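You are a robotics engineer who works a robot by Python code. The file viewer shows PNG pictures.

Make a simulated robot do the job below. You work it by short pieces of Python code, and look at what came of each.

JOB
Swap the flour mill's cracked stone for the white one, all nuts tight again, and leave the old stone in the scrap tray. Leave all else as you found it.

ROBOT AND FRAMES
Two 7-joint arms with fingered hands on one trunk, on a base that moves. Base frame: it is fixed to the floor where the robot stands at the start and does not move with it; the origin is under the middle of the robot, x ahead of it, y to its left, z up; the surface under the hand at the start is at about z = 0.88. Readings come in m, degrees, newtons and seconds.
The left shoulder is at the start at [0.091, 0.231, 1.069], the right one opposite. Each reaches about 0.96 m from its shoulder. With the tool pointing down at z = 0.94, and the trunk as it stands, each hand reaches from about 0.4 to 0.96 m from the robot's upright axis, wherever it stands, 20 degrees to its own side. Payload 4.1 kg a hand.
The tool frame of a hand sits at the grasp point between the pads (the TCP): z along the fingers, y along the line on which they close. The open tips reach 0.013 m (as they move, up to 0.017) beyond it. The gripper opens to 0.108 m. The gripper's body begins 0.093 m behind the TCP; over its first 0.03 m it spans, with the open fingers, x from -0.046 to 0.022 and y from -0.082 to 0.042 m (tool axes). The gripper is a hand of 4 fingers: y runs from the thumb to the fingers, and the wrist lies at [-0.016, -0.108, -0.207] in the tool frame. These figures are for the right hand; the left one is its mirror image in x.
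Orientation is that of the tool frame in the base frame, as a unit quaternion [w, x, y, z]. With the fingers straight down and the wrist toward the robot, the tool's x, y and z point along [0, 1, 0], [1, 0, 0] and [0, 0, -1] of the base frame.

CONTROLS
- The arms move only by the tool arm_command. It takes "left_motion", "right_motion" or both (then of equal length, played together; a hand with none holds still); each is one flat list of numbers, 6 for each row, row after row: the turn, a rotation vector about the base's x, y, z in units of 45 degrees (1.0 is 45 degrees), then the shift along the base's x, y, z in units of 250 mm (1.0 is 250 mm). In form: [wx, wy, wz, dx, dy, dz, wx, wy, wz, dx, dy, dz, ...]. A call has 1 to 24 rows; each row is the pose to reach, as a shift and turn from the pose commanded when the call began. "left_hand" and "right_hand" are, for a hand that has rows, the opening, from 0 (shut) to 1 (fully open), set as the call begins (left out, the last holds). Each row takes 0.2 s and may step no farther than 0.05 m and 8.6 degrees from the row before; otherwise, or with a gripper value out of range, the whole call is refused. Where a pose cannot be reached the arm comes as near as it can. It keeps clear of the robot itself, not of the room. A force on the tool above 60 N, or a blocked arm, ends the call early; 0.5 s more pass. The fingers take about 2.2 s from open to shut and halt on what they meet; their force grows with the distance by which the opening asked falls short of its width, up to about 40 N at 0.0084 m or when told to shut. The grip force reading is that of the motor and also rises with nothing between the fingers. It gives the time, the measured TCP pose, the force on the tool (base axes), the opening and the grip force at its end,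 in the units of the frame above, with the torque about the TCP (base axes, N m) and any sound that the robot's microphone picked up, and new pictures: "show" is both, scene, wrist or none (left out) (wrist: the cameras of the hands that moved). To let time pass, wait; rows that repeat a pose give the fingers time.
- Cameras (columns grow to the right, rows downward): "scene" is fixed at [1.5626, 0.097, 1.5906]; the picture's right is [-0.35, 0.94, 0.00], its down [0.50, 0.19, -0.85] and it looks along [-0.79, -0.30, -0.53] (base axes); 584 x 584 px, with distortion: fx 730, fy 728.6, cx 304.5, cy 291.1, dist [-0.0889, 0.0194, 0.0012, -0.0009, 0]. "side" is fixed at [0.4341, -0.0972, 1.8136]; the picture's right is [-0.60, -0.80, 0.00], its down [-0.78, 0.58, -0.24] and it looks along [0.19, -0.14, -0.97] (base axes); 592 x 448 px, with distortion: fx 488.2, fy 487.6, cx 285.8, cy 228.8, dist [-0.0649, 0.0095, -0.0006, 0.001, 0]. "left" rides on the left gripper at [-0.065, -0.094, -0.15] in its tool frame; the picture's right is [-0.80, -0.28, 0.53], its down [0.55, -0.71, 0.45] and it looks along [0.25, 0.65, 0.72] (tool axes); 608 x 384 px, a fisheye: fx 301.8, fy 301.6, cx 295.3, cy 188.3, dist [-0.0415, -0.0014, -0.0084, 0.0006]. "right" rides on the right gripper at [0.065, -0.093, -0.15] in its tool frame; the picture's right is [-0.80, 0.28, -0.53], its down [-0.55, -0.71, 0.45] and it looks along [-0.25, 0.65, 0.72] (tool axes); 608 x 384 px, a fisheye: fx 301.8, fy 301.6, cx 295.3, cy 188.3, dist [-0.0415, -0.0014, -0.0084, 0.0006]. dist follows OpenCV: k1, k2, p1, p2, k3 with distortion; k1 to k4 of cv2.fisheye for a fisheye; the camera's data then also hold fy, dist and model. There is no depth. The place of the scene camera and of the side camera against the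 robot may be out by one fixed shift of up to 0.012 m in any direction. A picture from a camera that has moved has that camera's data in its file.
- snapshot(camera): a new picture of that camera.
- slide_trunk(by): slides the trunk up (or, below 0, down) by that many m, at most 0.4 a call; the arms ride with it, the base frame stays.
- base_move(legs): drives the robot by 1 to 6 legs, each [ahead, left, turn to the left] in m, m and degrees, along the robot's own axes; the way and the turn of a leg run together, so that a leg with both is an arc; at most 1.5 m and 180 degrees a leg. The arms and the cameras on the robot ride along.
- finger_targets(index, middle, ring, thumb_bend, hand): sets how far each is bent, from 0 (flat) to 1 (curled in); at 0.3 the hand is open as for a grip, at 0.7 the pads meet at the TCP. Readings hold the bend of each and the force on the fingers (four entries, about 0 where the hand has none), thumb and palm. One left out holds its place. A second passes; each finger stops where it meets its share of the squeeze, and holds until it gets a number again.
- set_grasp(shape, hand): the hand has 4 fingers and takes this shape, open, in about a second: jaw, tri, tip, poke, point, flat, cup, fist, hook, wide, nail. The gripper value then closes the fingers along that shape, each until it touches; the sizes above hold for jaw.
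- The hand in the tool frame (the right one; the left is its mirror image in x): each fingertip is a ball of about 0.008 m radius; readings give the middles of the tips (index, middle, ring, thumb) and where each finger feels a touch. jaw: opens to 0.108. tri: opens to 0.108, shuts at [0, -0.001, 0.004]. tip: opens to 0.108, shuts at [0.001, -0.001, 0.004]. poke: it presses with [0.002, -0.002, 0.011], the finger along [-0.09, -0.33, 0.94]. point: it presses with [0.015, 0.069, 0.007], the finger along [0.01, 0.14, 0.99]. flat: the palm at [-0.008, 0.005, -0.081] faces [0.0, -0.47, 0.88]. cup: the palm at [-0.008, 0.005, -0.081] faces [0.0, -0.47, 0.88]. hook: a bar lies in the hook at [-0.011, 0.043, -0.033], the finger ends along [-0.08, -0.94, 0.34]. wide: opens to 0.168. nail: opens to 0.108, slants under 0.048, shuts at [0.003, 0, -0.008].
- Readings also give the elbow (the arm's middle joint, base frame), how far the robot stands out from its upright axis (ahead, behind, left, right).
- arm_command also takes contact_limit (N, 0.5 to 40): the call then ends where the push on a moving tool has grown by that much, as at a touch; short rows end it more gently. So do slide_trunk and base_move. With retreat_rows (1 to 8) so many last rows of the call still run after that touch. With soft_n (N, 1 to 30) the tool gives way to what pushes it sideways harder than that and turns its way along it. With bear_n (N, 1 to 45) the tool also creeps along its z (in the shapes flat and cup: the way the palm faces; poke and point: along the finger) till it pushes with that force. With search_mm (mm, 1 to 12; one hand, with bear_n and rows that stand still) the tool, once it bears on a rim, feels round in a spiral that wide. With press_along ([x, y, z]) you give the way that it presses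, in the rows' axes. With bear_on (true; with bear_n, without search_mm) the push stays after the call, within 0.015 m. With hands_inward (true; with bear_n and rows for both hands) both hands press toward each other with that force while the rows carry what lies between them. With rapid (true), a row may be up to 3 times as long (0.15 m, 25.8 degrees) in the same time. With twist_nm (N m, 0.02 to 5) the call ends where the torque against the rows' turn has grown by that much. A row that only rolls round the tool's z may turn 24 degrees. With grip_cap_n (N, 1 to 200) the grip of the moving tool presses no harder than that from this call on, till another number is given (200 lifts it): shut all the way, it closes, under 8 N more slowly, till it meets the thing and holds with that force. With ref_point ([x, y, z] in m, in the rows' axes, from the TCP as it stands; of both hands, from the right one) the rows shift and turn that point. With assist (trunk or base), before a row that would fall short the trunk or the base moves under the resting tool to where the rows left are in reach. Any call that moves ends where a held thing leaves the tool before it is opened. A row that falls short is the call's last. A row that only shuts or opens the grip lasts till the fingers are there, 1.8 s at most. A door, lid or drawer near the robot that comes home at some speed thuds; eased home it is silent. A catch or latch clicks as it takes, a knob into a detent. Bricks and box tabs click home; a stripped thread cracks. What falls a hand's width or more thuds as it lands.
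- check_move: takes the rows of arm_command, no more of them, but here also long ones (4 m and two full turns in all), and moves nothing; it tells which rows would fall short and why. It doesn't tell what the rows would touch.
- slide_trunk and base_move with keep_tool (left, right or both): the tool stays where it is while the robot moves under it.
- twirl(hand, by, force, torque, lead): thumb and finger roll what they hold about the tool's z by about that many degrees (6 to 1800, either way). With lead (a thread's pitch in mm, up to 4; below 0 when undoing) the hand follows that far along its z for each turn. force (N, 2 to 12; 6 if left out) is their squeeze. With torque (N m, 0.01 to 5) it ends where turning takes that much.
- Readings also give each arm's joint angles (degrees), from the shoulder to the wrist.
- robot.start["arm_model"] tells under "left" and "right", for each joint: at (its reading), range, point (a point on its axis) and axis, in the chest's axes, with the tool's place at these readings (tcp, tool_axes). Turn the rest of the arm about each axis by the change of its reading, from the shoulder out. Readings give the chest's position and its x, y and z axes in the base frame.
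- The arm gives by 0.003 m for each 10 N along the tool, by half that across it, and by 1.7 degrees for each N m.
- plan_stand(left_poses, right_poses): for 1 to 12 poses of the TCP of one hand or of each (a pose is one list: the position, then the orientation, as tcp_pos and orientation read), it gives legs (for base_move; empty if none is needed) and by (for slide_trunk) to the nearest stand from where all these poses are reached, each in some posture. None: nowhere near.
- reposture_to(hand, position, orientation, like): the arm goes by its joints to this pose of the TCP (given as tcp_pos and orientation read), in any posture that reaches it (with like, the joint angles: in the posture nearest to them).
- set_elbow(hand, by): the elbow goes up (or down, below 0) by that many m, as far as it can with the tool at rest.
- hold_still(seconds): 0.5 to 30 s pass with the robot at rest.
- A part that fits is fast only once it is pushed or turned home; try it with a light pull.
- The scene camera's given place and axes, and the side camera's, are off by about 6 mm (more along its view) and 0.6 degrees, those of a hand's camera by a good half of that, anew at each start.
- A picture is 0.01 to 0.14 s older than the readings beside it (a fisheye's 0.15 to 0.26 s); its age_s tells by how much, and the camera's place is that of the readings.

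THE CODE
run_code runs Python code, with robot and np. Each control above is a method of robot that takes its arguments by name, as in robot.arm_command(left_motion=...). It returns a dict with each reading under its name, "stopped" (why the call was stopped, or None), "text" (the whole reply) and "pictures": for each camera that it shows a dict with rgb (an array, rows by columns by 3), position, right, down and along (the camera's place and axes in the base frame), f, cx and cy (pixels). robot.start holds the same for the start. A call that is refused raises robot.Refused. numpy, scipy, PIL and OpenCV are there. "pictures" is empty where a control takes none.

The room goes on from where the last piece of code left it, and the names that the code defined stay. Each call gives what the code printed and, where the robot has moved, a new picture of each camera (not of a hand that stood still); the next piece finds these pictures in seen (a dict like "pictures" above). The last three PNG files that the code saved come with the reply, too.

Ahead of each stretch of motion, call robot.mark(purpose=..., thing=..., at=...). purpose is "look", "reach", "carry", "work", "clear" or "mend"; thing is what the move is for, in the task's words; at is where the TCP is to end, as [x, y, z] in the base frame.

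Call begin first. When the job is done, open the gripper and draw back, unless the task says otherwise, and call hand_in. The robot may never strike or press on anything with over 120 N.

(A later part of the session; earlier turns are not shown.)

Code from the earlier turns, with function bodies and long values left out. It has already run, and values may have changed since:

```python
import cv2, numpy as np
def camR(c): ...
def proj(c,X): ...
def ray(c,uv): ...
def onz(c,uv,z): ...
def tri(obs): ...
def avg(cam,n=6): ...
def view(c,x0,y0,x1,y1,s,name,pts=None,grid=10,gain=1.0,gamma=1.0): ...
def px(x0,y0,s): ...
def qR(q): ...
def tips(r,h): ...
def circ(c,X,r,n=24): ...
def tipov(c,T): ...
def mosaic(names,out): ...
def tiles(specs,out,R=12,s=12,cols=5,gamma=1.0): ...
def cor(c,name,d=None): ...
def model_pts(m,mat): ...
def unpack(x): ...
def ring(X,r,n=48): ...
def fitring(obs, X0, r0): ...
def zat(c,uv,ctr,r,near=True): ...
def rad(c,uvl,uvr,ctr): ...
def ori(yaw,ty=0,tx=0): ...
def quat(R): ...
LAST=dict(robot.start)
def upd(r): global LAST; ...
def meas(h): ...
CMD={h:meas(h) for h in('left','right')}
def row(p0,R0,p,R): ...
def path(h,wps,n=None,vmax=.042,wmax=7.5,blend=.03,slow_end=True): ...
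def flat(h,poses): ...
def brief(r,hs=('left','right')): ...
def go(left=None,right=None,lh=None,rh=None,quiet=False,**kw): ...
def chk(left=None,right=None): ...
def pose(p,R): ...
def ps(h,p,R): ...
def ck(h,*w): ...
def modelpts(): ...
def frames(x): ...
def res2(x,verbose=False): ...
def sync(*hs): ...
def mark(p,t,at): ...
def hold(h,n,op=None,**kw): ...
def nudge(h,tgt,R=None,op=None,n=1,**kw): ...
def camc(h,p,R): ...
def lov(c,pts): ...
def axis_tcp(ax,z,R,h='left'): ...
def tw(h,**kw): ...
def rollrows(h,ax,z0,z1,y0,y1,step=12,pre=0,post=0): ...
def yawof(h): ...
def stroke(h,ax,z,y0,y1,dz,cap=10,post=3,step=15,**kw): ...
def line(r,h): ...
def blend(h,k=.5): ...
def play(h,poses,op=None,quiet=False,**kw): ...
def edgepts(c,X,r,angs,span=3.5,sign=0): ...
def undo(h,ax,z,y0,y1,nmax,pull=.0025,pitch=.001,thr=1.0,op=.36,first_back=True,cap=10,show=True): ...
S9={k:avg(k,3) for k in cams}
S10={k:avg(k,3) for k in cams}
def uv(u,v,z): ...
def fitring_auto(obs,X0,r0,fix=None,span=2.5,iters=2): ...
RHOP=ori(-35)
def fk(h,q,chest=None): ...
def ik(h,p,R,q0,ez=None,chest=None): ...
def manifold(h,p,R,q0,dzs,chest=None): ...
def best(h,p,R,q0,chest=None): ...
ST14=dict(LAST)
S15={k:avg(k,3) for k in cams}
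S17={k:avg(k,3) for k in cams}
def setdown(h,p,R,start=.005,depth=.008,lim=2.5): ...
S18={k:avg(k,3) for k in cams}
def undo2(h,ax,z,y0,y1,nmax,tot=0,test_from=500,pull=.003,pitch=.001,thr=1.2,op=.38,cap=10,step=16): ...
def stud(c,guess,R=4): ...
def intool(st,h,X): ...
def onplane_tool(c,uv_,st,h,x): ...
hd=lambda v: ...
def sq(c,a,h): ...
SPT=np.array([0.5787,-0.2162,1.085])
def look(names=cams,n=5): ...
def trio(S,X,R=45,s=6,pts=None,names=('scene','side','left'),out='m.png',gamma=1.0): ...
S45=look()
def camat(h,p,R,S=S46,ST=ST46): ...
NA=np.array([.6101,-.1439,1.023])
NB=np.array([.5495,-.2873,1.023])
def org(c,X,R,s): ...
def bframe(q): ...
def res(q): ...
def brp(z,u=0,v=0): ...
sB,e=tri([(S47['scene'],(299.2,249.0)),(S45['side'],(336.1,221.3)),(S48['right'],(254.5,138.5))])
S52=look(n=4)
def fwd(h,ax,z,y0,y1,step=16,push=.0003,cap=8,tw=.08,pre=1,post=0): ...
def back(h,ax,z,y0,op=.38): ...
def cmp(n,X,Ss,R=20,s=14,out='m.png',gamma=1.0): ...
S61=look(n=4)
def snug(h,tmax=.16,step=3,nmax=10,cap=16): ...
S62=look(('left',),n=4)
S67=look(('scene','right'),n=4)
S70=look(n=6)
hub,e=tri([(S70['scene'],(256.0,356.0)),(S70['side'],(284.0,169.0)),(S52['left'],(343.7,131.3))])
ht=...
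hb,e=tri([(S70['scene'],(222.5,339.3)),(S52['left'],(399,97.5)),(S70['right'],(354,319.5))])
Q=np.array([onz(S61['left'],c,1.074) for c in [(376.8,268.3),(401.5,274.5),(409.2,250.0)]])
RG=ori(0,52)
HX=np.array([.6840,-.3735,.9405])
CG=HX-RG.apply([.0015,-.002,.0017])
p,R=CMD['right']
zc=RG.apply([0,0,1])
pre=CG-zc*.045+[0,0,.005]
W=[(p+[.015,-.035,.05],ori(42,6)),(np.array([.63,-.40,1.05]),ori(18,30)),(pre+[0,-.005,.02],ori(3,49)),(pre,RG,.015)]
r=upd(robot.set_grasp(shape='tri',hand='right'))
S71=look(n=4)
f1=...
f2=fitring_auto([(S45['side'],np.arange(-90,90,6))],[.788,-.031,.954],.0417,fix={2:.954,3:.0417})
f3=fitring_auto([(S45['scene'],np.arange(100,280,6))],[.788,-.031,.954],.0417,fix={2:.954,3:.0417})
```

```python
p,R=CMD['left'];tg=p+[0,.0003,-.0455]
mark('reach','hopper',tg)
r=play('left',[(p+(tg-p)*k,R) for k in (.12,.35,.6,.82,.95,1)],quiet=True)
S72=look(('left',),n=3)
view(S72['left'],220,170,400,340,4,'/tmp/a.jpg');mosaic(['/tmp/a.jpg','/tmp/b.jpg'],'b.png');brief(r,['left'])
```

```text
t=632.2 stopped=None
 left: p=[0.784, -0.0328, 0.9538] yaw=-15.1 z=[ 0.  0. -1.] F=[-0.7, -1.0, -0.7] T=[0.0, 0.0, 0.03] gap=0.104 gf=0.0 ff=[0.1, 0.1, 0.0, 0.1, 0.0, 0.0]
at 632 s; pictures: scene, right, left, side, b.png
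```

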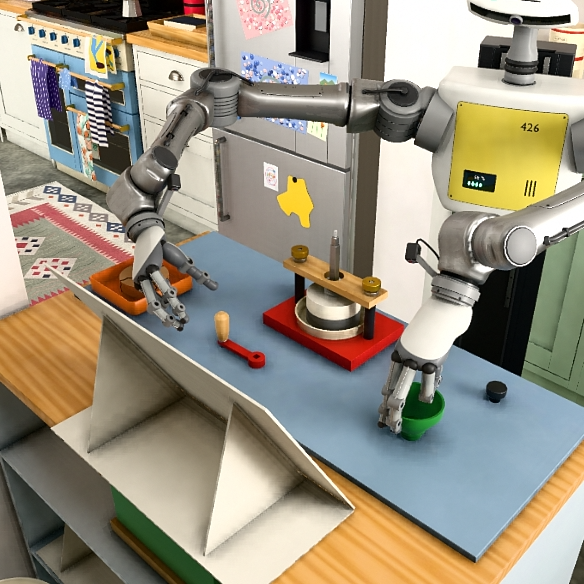

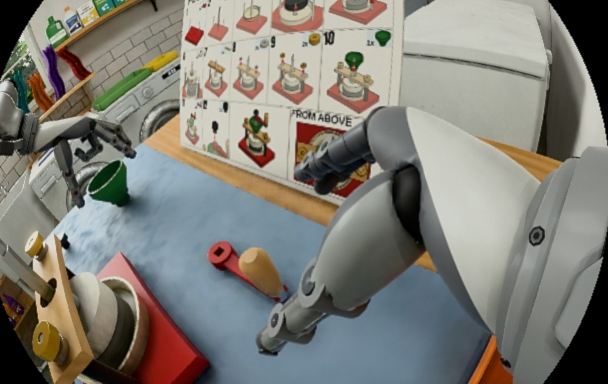

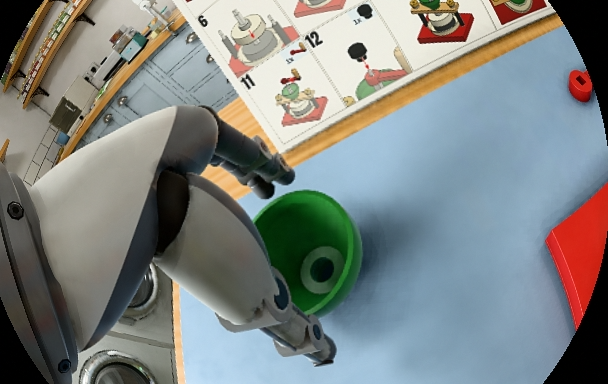

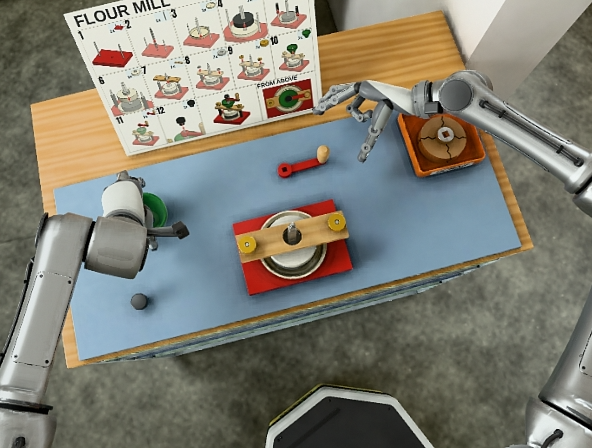

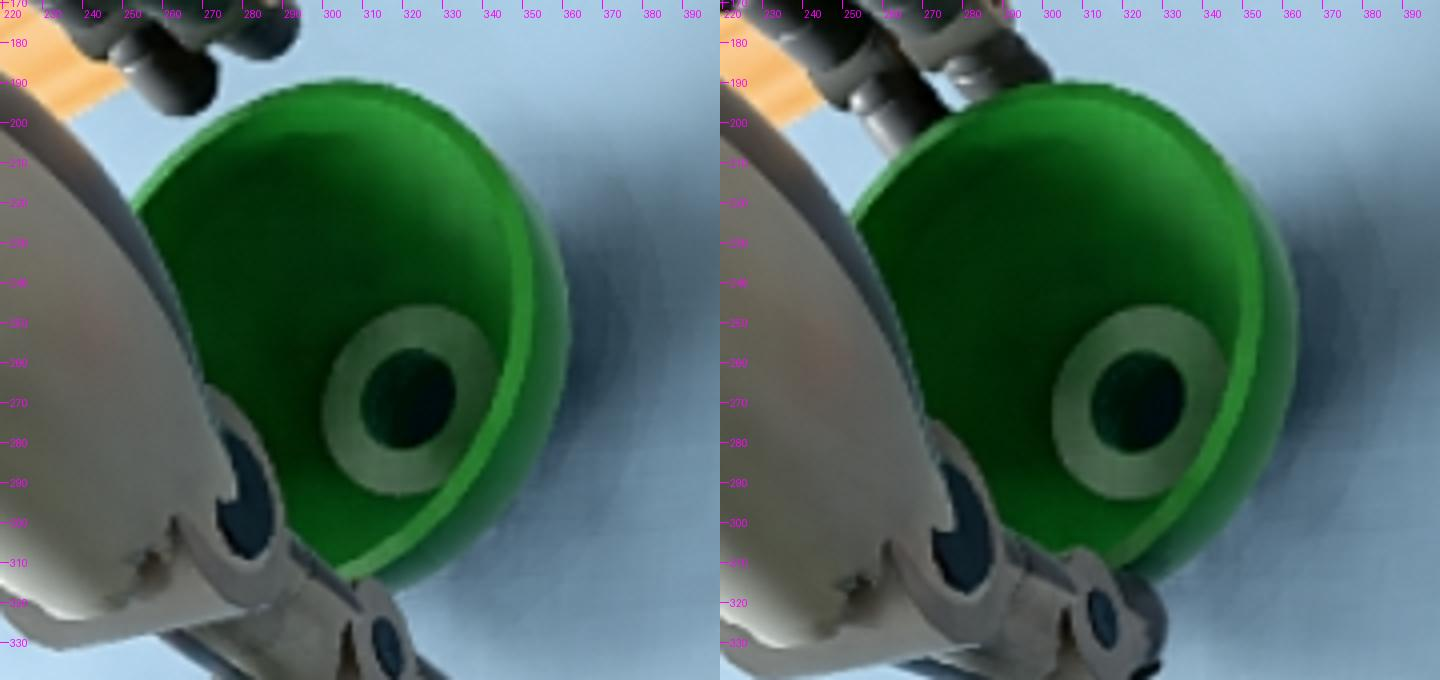

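```python
p,R=CMD['left'];p2=p+[.0006,.0008,0]
r=play('left',[(p2,R)]*5,op=0.0,grip_cap_n=9)
S73=look(('left',),n=3);ST73=dict(LAST)
f1=fitring_auto([(S73['left'],np.arange(-60,50,6))],[.787,-.0295,.954],.0417,fix={2:.954,3:.0417});print(f1)
htool=intool(ST73,'left',f1[0][:3]);print(htool,r['left_finger forces'])
view(S73['left'],220,170,400,340,4,'/tmp/a.jpg');mosaic(['/tmp/a.jpg','/tmp/b.jpg'],'b.png')
SPT=np.array([.5790,-.2160,1.085])
hv=np.r_[SPT[:2],1.158]-RHOP.apply(htool);hv[2]=1.157
W=[(p2+[0,0,.02],R,.008),(p2+[-.04,-.035,.13],ori(-20)),(np.array([.655,-.15,1.165]),ori(-30)),(hv+[0,0,.012],RHOP,.02),(hv,RHOP,.006)]
print(ck('left',*[w[:2] for w in W],(hv-[0,0,.108],RHOP)))
```

```text
t=634.7 stopped=None
 left: p=[0.7857, -0.0328, 0.9547] yaw=-15.0 z=[ 0.  0. -1.] F=[-0.2, 0.0, 0.9] T=[0.02, 0.01, 0.0] gap=0.0776 gf=9.9 ff=[4.4, 3.6, 0.1, 0.0, 8.3, 0.0]
   mean [-0.23, 0.13, 0.56] [-0.14, -0.04, -0.23]
(array([ 0.7856, -0.0312,  0.954 ,  0.0417]), np.float64(0.89), 19)
[ 0.0015 -0.0005  0.0007] [4.4, 3.6, 0.1, 0.0, 8.3, 0.0]
every row is in reach
at 635 s; pictures: scene, left, side, b.png
```

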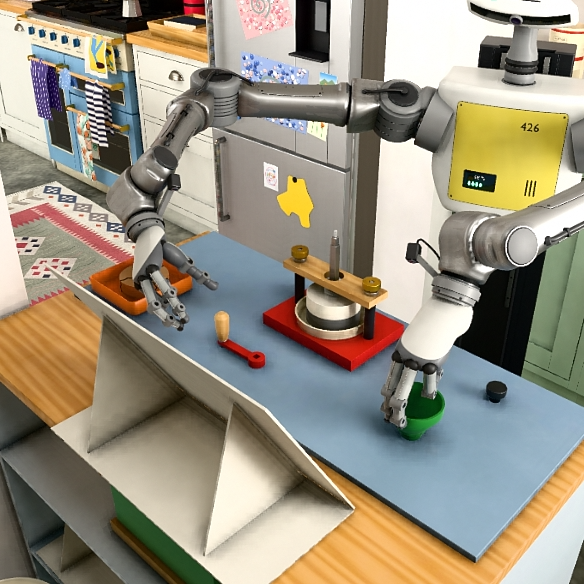

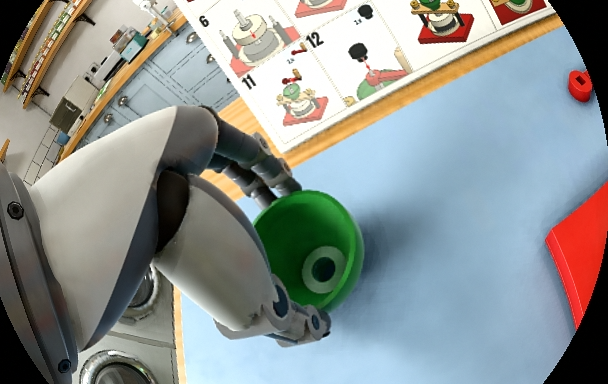

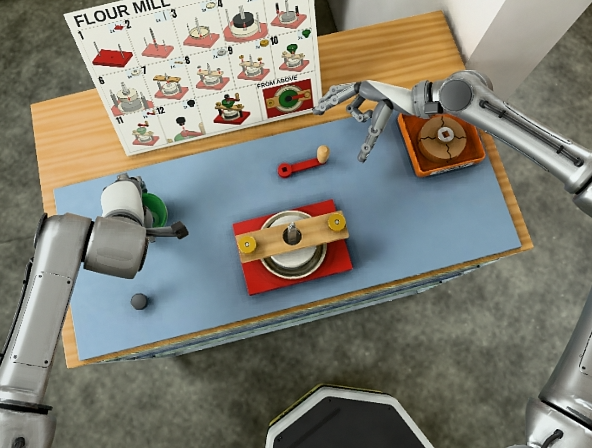

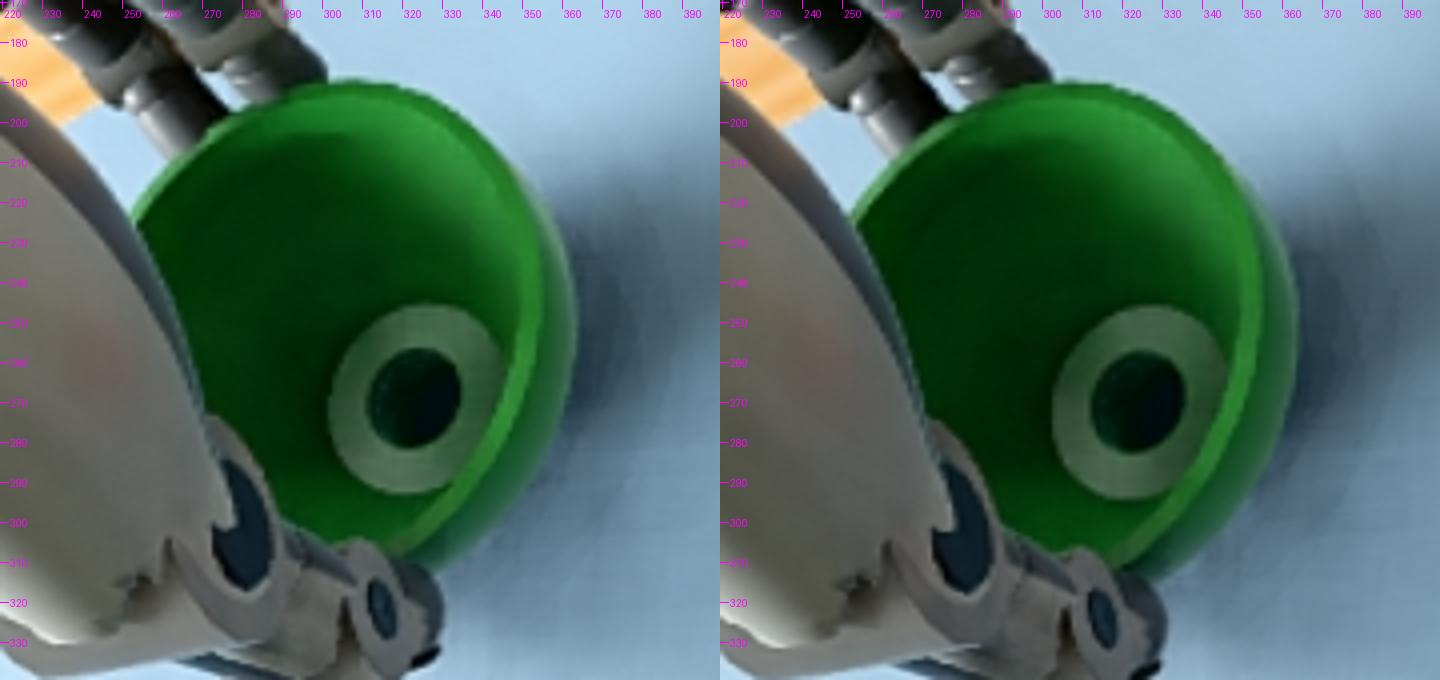

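```python
mark('carry','hopper',[hv[0],hv[1],1.0495])
go(left=W,vmax=.035)
S74=look(n=5);ST74=dict(LAST)
view(S74['left'],260,190,400,330,6,'a.png',pts=proj(S74['left'],[SPT]))
trio(S74,SPT+[0,0,.02],R=36,s=12,names=('scene',),pts=[SPT,SPT+[0,0,.01]],out='b.png')
print(proj(S74['right'],[SPT]))
```

```text
t=639.0 stopped=None
 left: p=[0.5741, -0.2189, 1.1599] yaw=-35.1 z=[ 0.003  0.004 -1.   ] F=[0.2, -0.5, -0.7] T=[-0.01, 0.0, -0.03] gap=0.0758 gf=9.2 ff=[4.4, 3.7, 0.0, 0.0, 8.3, 0.0]
[[-12.6274 231.9614]]
at 639 s; pictures: scene, left, side, a.png, b.png
```

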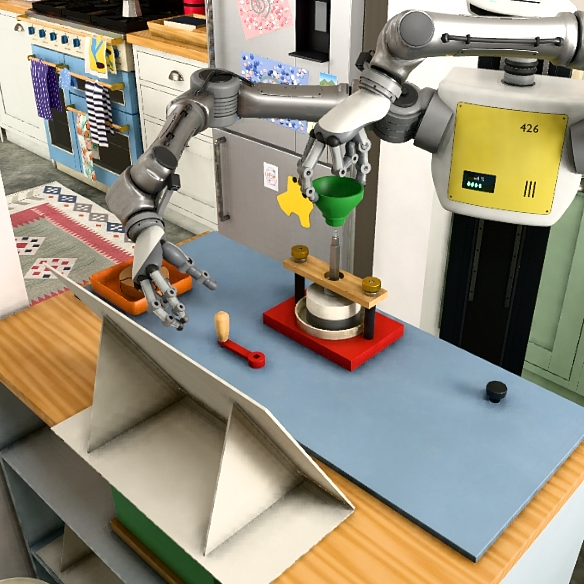

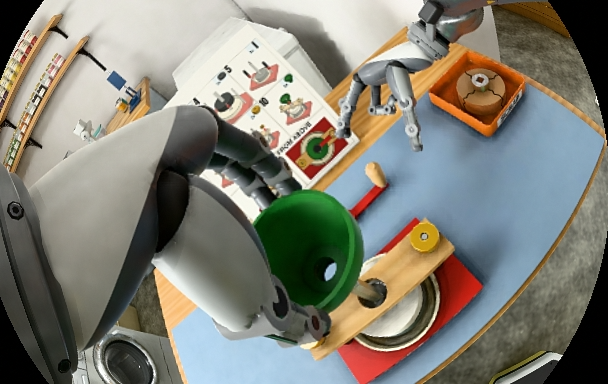

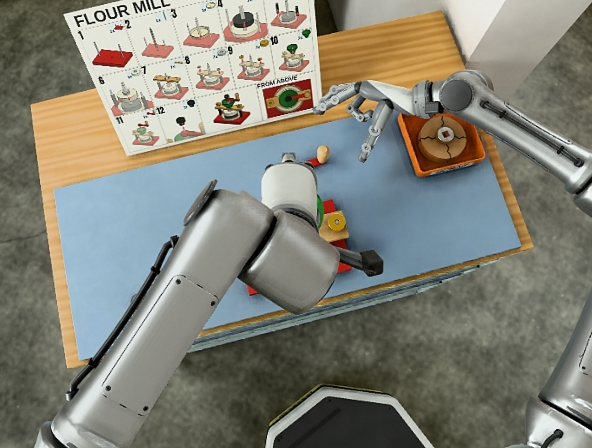

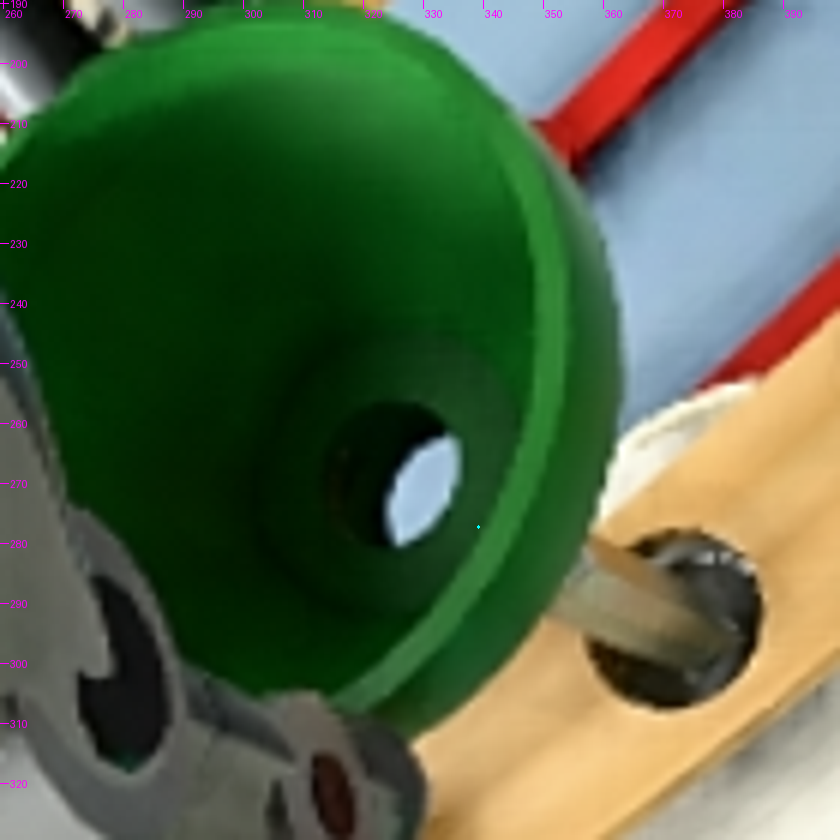

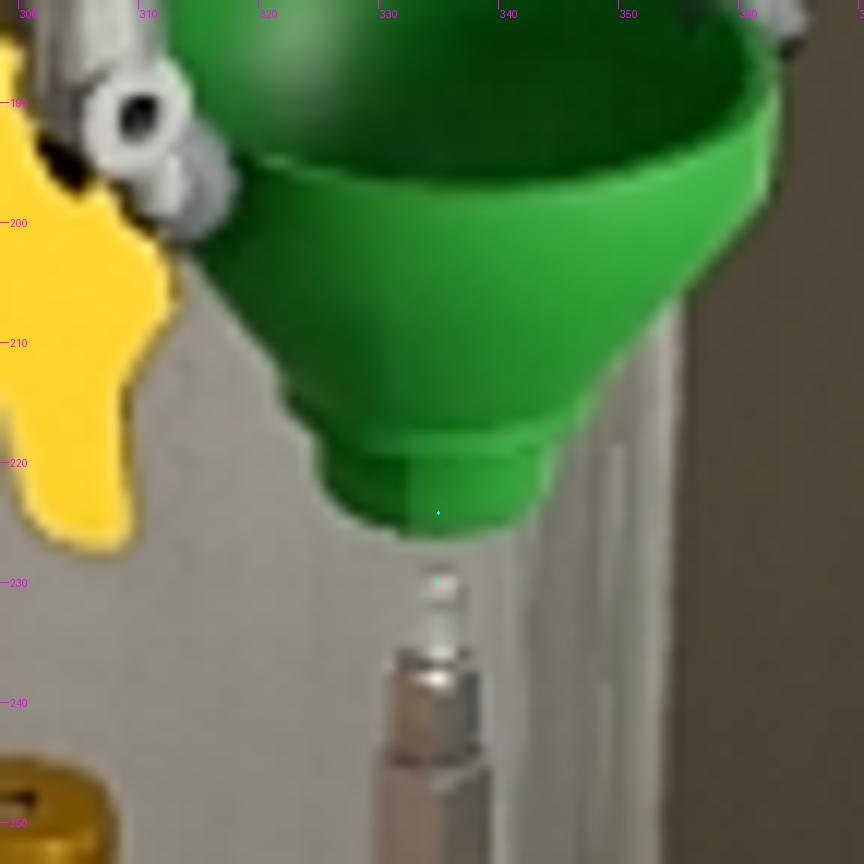

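```python
c=S74['left'];u=stud(c,proj(c,sB)[0]);print(u,onz(c,u,1.022),sB)
fb=fitring_auto([(c,np.arange(-120,100,8))],[.579,-.216,1.0024],.016,fix={2:1.0024});print('bridge hole',fb)
print('bridge hole side',fitring_auto([(S71['side'],np.arange(0,360,8))],[.579,-.216,1.0024],.016,fix={2:1.0024}))
c2=dict(c);c2['position']=c['position']+(sB-onz(c,u,1.022))
ft=fitring_auto([(S73['left'],np.arange(0,360,8))],onz(S73['left'],(323.3,268.9),.908),.009,fix={2:.908});print('hole top on mat',ft,intool(ST73,'left',ft[0][:3]))
for cc in(c,c2):
    print(tri([(S74['scene'],(334.6,222.3)),(cc,(334.0,273.2))]))
p,R=meas('left');print(p+R.apply(intool(ST73,'left',ft[0][:3])))
print(tri([(S71['scene'],(335.1,229.8)),(S71['side'],stud(S71['side'],(292.3,223.5),2)),(S61['left'],(381.7,248.7)),(S62['left'],(392.2,209.8))]))
view(c,405,215,445,255,16,'a.png',pts=[u])
```

```text
[423.9606 236.058 ] [ 0.5484 -0.2883  1.022 ] [ 0.5494 -0.2876  1.022 ]
bridge hole (array([ 0.5793, -0.216 ,  1.0024,  0.0164]), np.float64(0.3), 28)
bridge hole side (array([ 0.5795, -0.216 ,  1.0024,  0.0162]), np.float64(0.15), 45)
hole top on mat (array([ 0.7887, -0.0281,  0.908 ,  0.0097]), np.float64(0.1), 45) [0.0053 0.0017 0.0467]
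(array([ 0.5781, -0.2171,  1.0978]), [array([-0.,  0.]), array([-0. ,  0.1])])
(array([ 0.579 , -0.2166,  1.0982]), [array([0.1, 0.1]), array([ 0. , -0.2])])
[ 0.5787 -0.2153  1.1132]
(array([ 0.5795, -0.2155,  1.0852]), [array([-0. ,  0.2]), array([ 0.7, -0.4]), array([ 0.9, -2. ]), array([-4.2,  3.3])])
at 639 s; pictures: a.png
```

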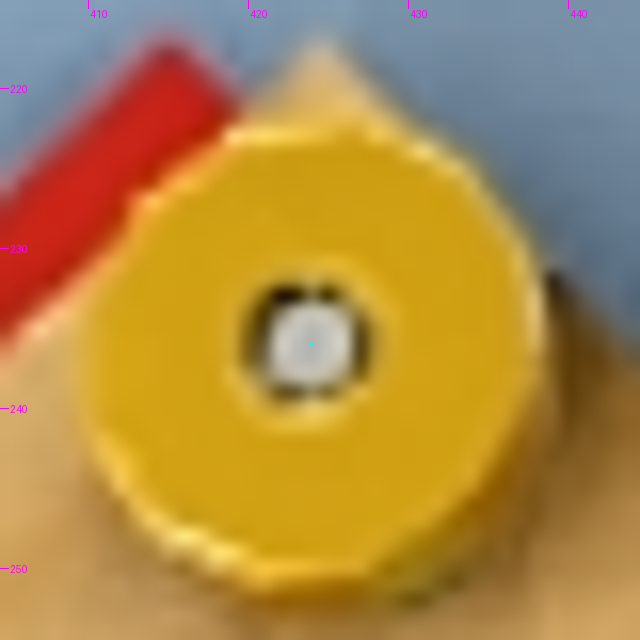

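```python
p,R=CMD['left'];p2=p+[.0009,.0008,0]
zs=np.r_[.002,np.arange(.006,.0911,.005)]
r=play('left',[(p2-[0,0,z],R) for z in zs],contact_limit=2.5)
S75=look(n=5);ST75=dict(LAST)
view(S75['left'],260,190,400,330,6,'a.png')
trio(S75,uv(0,0,1.01),R=30,s=12,names=('scene','right'),pts=ring([.5794,-.216,1.0024],.0162,24),out='b.png')
```

```text
t=643.3 stopped=None
 left: p=[0.5774, -0.2169, 1.0657] yaw=-35.1 z=[-0.     0.004 -1.   ] F=[0.1, -0.2, -0.5] T=[-0.02, 0.01, 0.01] gap=0.0754 gf=9.1 ff=[4.4, 3.9, 0.1, 0.1, 8.2, 0.0]
at 643 s; pictures: scene, left, side, a.png, b.png
```

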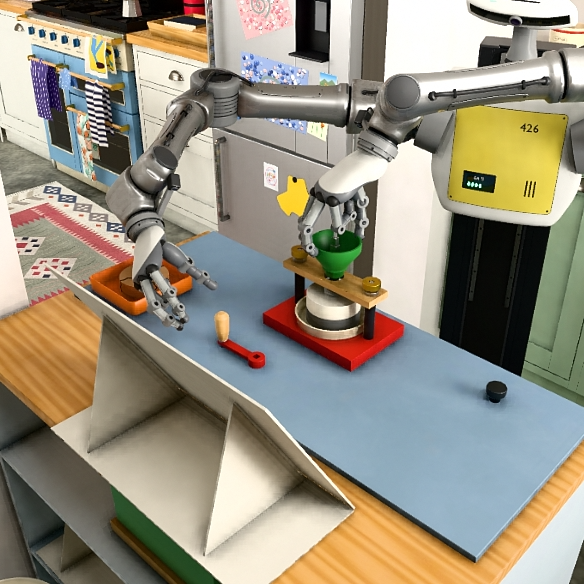

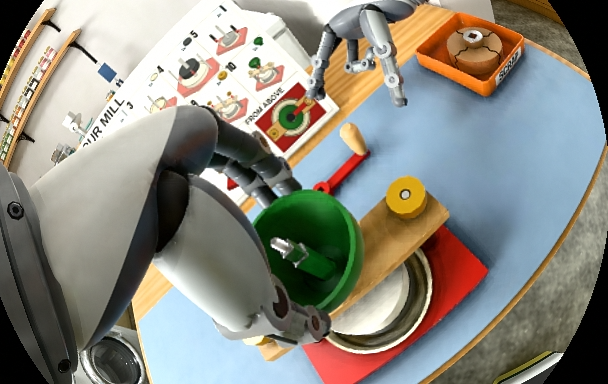

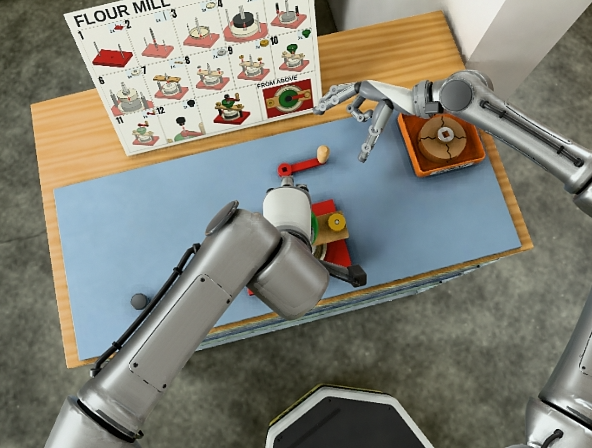

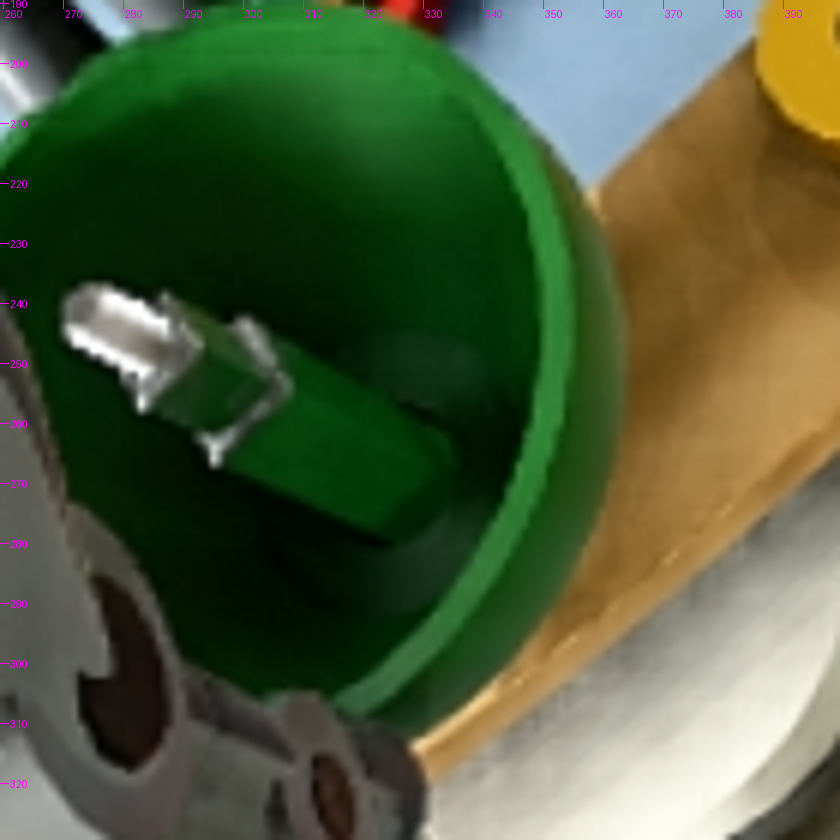

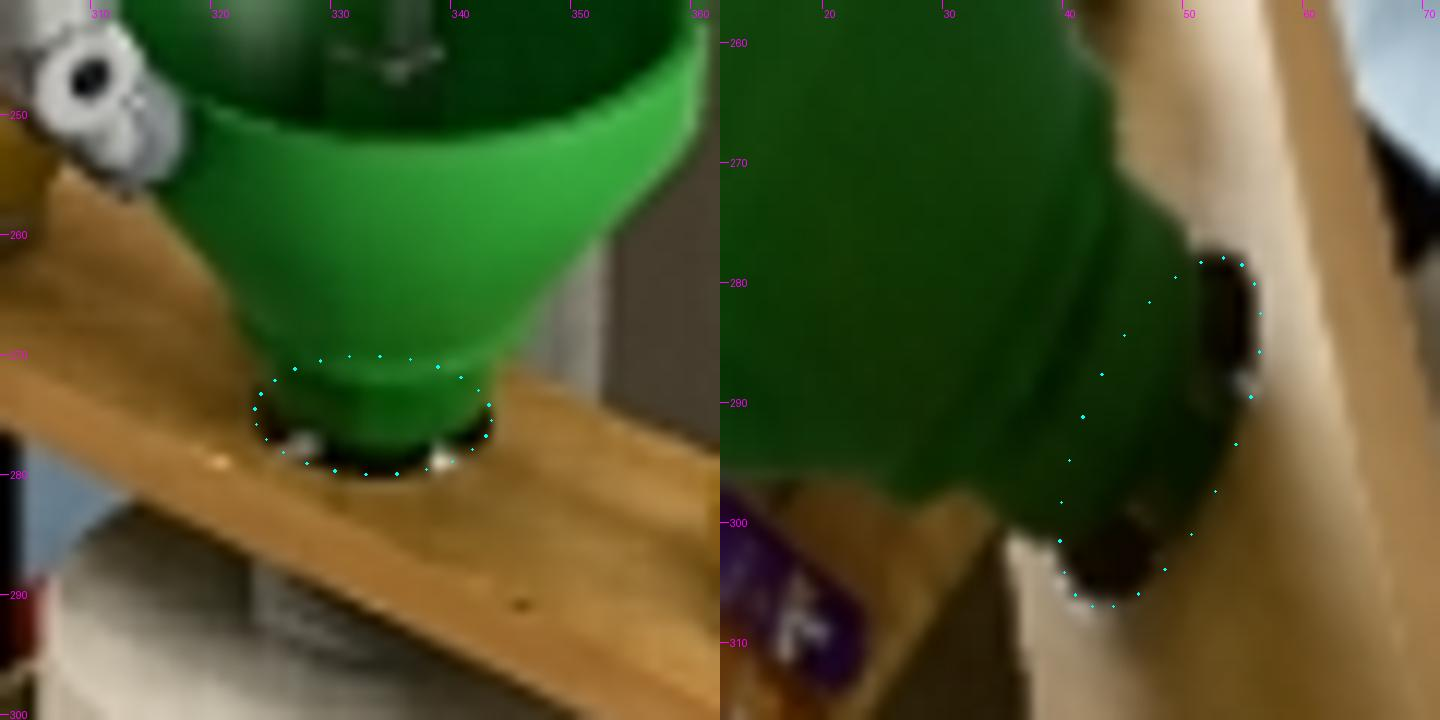

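```python
p,R=CMD['left'];p2=p+[-.0002,-.0006,0]
r=play('left',[(p2-[0,0,z],R) for z in (.001,.003,.006,.009,.012,.014,.016,.018,.020,.022)],contact_limit=2.5)
S76=look(n=4);ST76=dict(LAST)
print([k for k in range(0,18) if f'S{k}' in globals()])
cmp('scene',uv(0,0,1.03),[S15,S76],R=40,s=9)
```

```text
t=645.9 stopped=stopped in row 10 (left hand): the force on the tool changed by as much as was asked; the commanded pose now lies on the row's line, as far along as the tool got
 left: p=[0.5753, -0.2187, 1.0491] yaw=-35.0 z=[ 0.001  0.003 -1.   ] F=[-1.0, -0.4, 0.2] T=[0.01, -0.01, -0.02] gap=0.0759 gf=9.0 ff=[4.6, 3.9, 0.0, 0.1, 8.4, 0.0]
[0, 1, 2, 3, 4, 5, 6, 7, 8, 9, 10, 11, 12, 13, 14, 15, 16, 17]
at 646 s; pictures: scene, left, side, m.png
```

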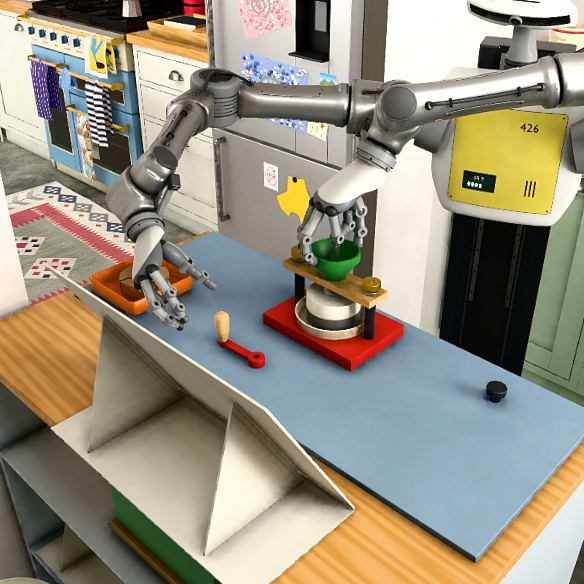

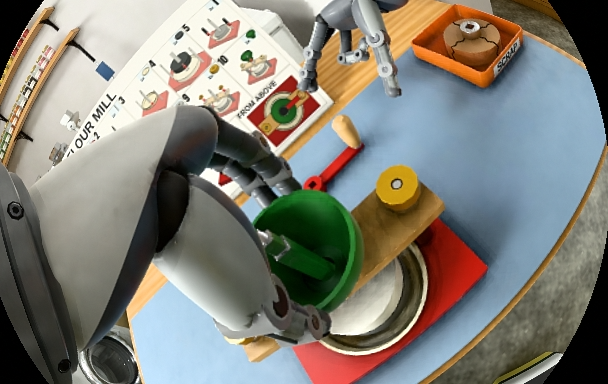

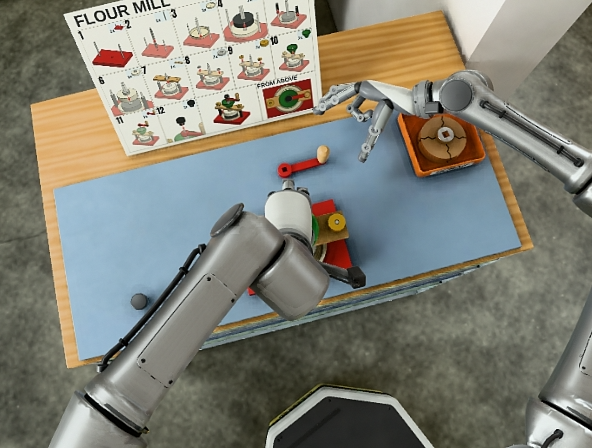

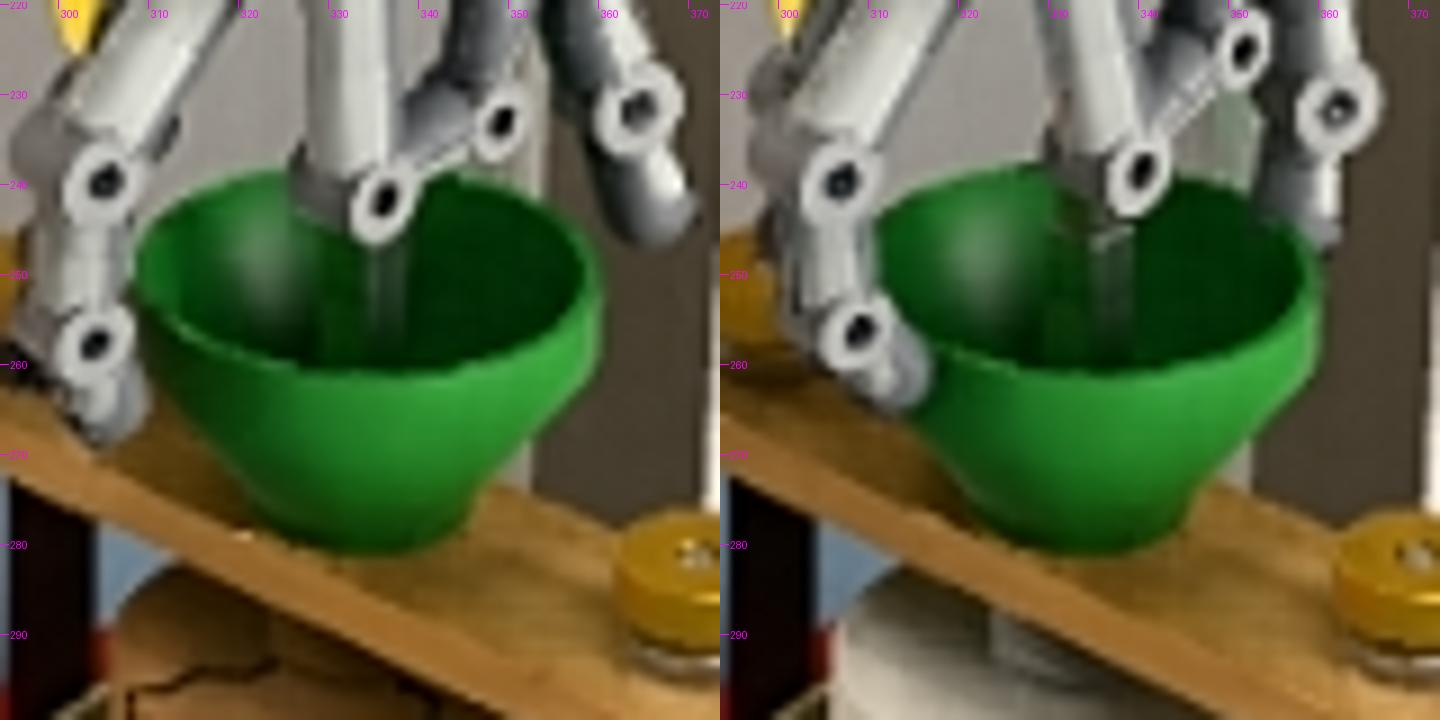

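```python
p,R=CMD['left'];KP=np.array([.6686,.0726,.913]);RK=ori(0)
W=[(p+[.02,.04,.07],R),(np.array([.645,-.03,1.08]),ori(-18)),(KP+[0,-.005,.085],ori(-3)),(KP+[0,0,.05],RK,.02)]
print(ck('left',(p+[0,0,.06],R),*[w[:2] for w in W],(KP,RK)))
mark('clear','hopper',p+[0,0,.06])
play('left',[(p,R)]*3+[(p+[0,0,z],R) for z in (.004,.013,.028,.045,.06)],op=.98,quiet=True)
mark('reach','knob',KP+[0,0,.05])
go(left=W,vmax=.04)
r=upd(robot.set_grasp(shape='tip',hand='left'))
S77=look(n=4);ST77=dict(LAST)
fk_=fitring_auto([(S77['left'],np.arange(-40,130,8))],[.669,.073,.916],.0147,fix={2:.916});print(fk_,LAST['left_tcp_pos'],CMD['left'][0])
print(fitring_auto([(S71['side'],np.arange(-60,120,8))],[.669,.073,.916],.0147,fix={2:.916}))
u=proj(S77['left'],fk_[0][:3])[0];view(S77['left'],u[0]-35,u[1]-35,u[0]+35,u[1]+35,10,'a.png',pts=proj(S77['left'],ring(fk_[0][:3],fk_[0][3],24)),gamma=.7)
for k in range(3,12):
    s=globals().get(f'ST{k}')
    if s:print(k,s['left_tcp_pos'],s['left_finger_gap'],round(hd(qR(s['left_orientation']).apply([0,1,0]))),s['right_tcp_pos'])
```

```text
every row is in reach
t=652.0 stopped=None
 left: p=[0.6684, 0.071, 0.9623] yaw=-0.2 z=[ 0.  0. -1.] F=[-0.3, 0.4, -1.0] T=[0.01, 0.01, 0.0] gap=0.1028 gf=0.0 ff=[0.0, 0.0, 0.0, 0.0, 0.1, 0.1]
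(array([0.6703, 0.0746, 0.916 , 0.0143]), np.float64(0.17), 22) [0.6683, 0.0708, 0.9627] [0.6686 0.0726 0.963 ]
(array([0.6695, 0.0736, 0.916 , 0.0145]), np.float64(0.15), 23)
3 [0.5765, -0.222, 1.0961] 0.047 -50 [0.546, -0.2942, 1.102]
4 [0.5758, -0.2184, 1.0997] 0.0362 10 [0.5459, -0.2942, 1.1019]
5 [0.5773, -0.2176, 1.1001] 0.0372 -57 [0.5474, -0.2954, 1.0993]
6 [0.5757, -0.2182, 1.0978] 0.0376 34 [0.5467, -0.2961, 1.0999]
7 [0.5752, -0.2187, 1.0963] 0.0376 -57 [0.5469, -0.2959, 1.0998]
8 [0.5783, -0.2197, 1.1017] 0.0235 43 [0.5469, -0.2963, 1.0998]
9 [0.5778, -0.221, 1.1014] 0.0263 50 [0.5466, -0.2962, 1.0999]
10 [0.5771, -0.2205, 1.1222] 0.0259 50 [0.5468, -0.2963, 1.1]
11 [0.6666, 0.0714, 0.9908] 0.048 5 [0.5475, -0.2959, 1.099]
at 653 s; pictures: scene, left, side, a.png
```

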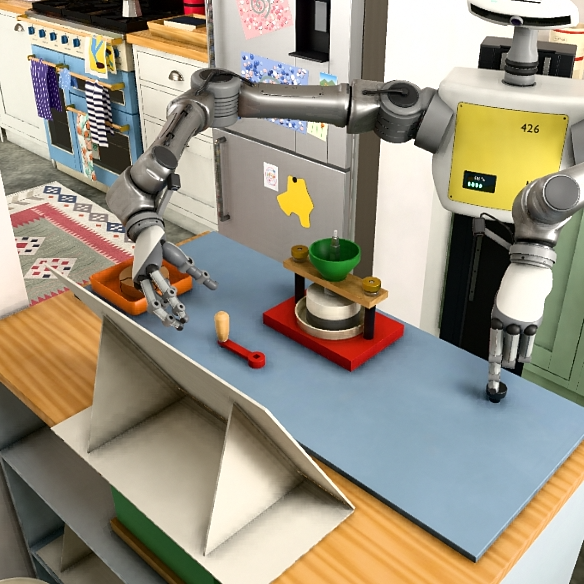

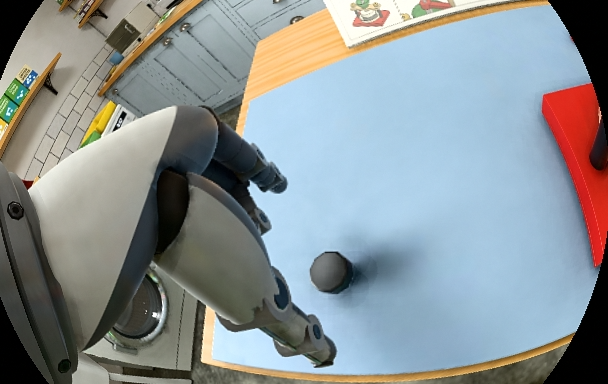

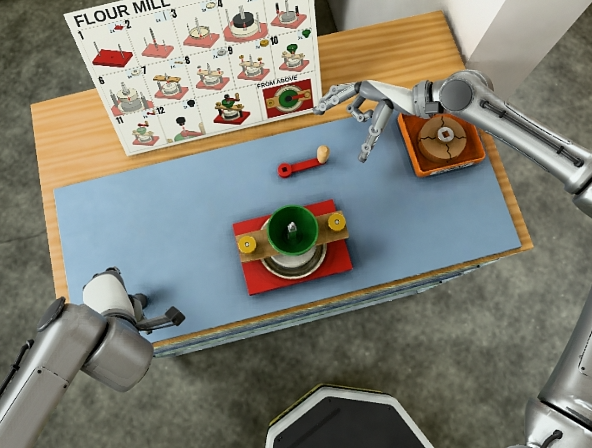

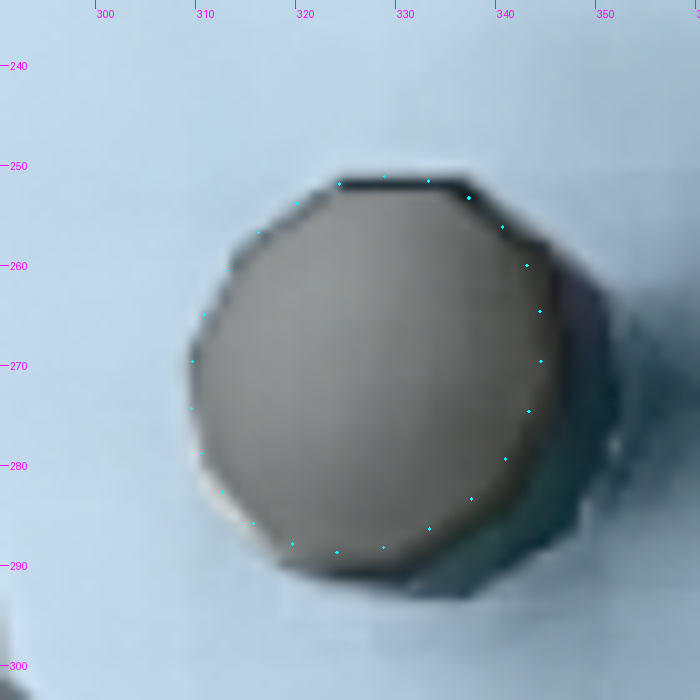

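```python
p,R=CMD['left'];tg=p+[.002,.0024,-.0497]
mark('reach','knob',tg)
r=play('left',[(np.r_[(p+(tg-p)*min(1,2*k))[:2],(p+(tg-p)*k)[2]],R) for k in (.12,.32,.55,.75,.89,.97,1)],op=.45)
S78=look(('left',),n=3);ST78=dict(LAST)
view(S9['left'],255,195,345,305,6,'/tmp/a.jpg',gamma=.7);view(S10['left'],255,195,345,305,6,'/tmp/b.jpg',gamma=.7);view(S78['left'],255,195,345,305,6,'/tmp/c.jpg',gamma=.7);mosaic(['/tmp/a.jpg','/tmp/b.jpg','/tmp/c.jpg'],'m.png')
```

```text
t=654.8 stopped=None
 left: p=[0.6711, 0.0746, 0.9135] yaw=-0.2 z=[ 0.  0. -1.] F=[0.4, -0.2, -0.4] T=[-0.02, 0.01, 0.03] gap=0.0489 gf=0.0 ff=[0.1, 0.0, 0.0, 0.1, 0.0, 0.0]
at 655 s; pictures: scene, left, side, m.png
```

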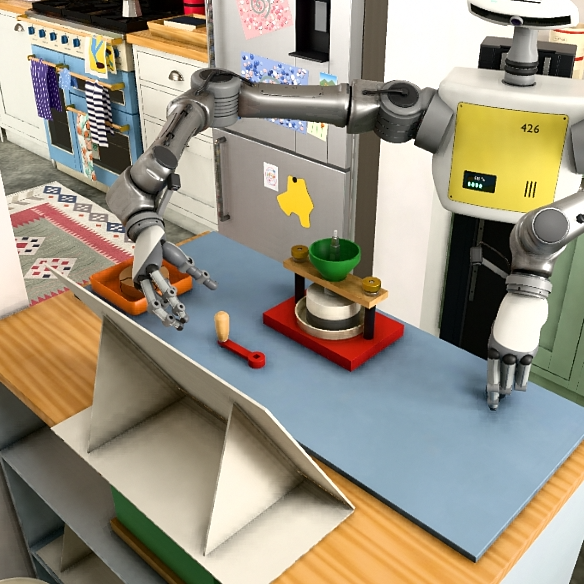

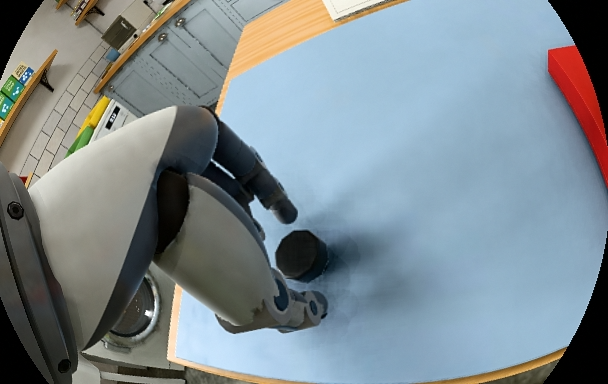

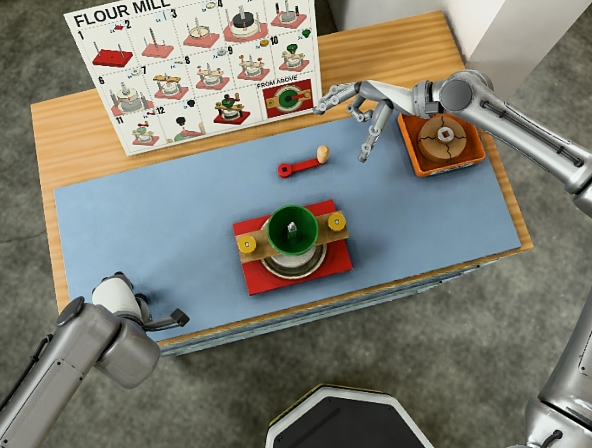

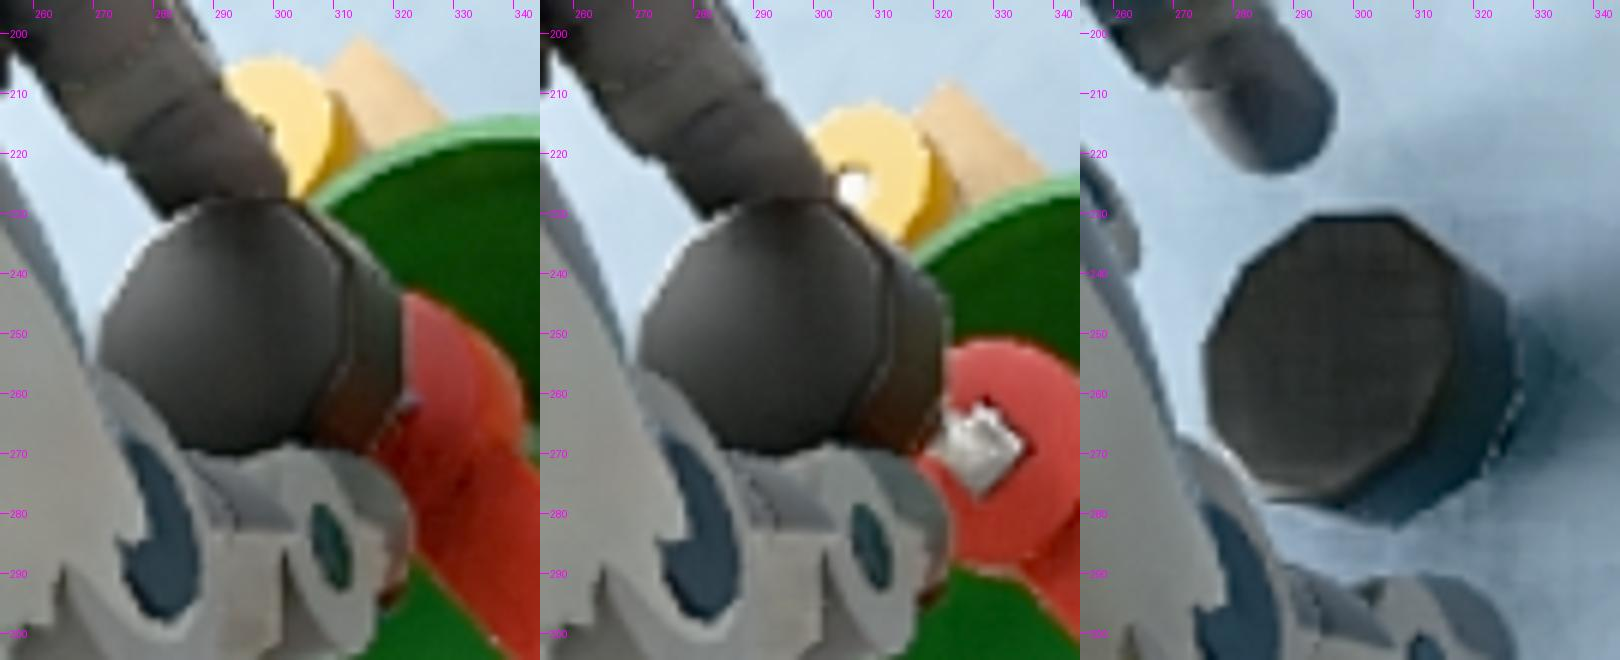

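```python
p,R=CMD['left'];p2=p+[-.002,-.0024,-.0006]
r=play('left',[(p2,R)]*5,op=0.0,grip_cap_n=10)
S79=look(('left',),n=3);ST79=dict(LAST)
view(S79['left'],255,195,345,305,6,'/tmp/c.jpg',gamma=.7);mosaic(['/tmp/a.jpg','/tmp/c.jpg'],'m.png')
for p,y in ((uv(.13,0,1.13),-10),(uv(.13,0,1.13),-20),(uv(.12,.02,1.13),-10),(uv(.12,.03,1.12),0)):
    c=camat('left',np.array(p),ori(y),S79,ST79);print(p,y,c['position'].round(3),proj(c,[SPT,uv(-.078,0,1.12),uv(0,0,1.06)]).round().tolist())
```

```text
t=656.3 stopped=None
 left: p=[0.6695, 0.0705, 0.9137] yaw=-0.2 z=[ 0.  0. -1.] F=[-0.1, -0.3, -0.3] T=[-0.02, -0.03, 0.0] gap=0.0301 gf=9.8 ff=[7.7, 0.1, 0.0, 0.0, 7.6, 0.0]
   mean [0.19, -0.03, 0.27] [0.14, 0.19, -0.07]
[ 0.6304 -0.0958  1.13  ] -10 [ 0.53  -0.142  1.274] [[503.0, 198.0], [589.0, 125.0], [499.0, 212.0]]
[ 0.6304 -0.0958  1.13  ] -20 [ 0.524 -0.124  1.274] [[487.0, 172.0], [557.0, 88.0], [486.0, 188.0]]
[ 0.6449 -0.1128  1.13  ] -10 [ 0.545 -0.159  1.274] [[501.0, 231.0], [596.0, 155.0], [498.0, 242.0]]
[ 0.6541 -0.1167  1.12  ] 0 [ 0.564 -0.179  1.264] [[509.0, 276.0], [623.0, 218.0], [503.0, 283.0]]
at 656 s; pictures: scene, left, side, m.png
```

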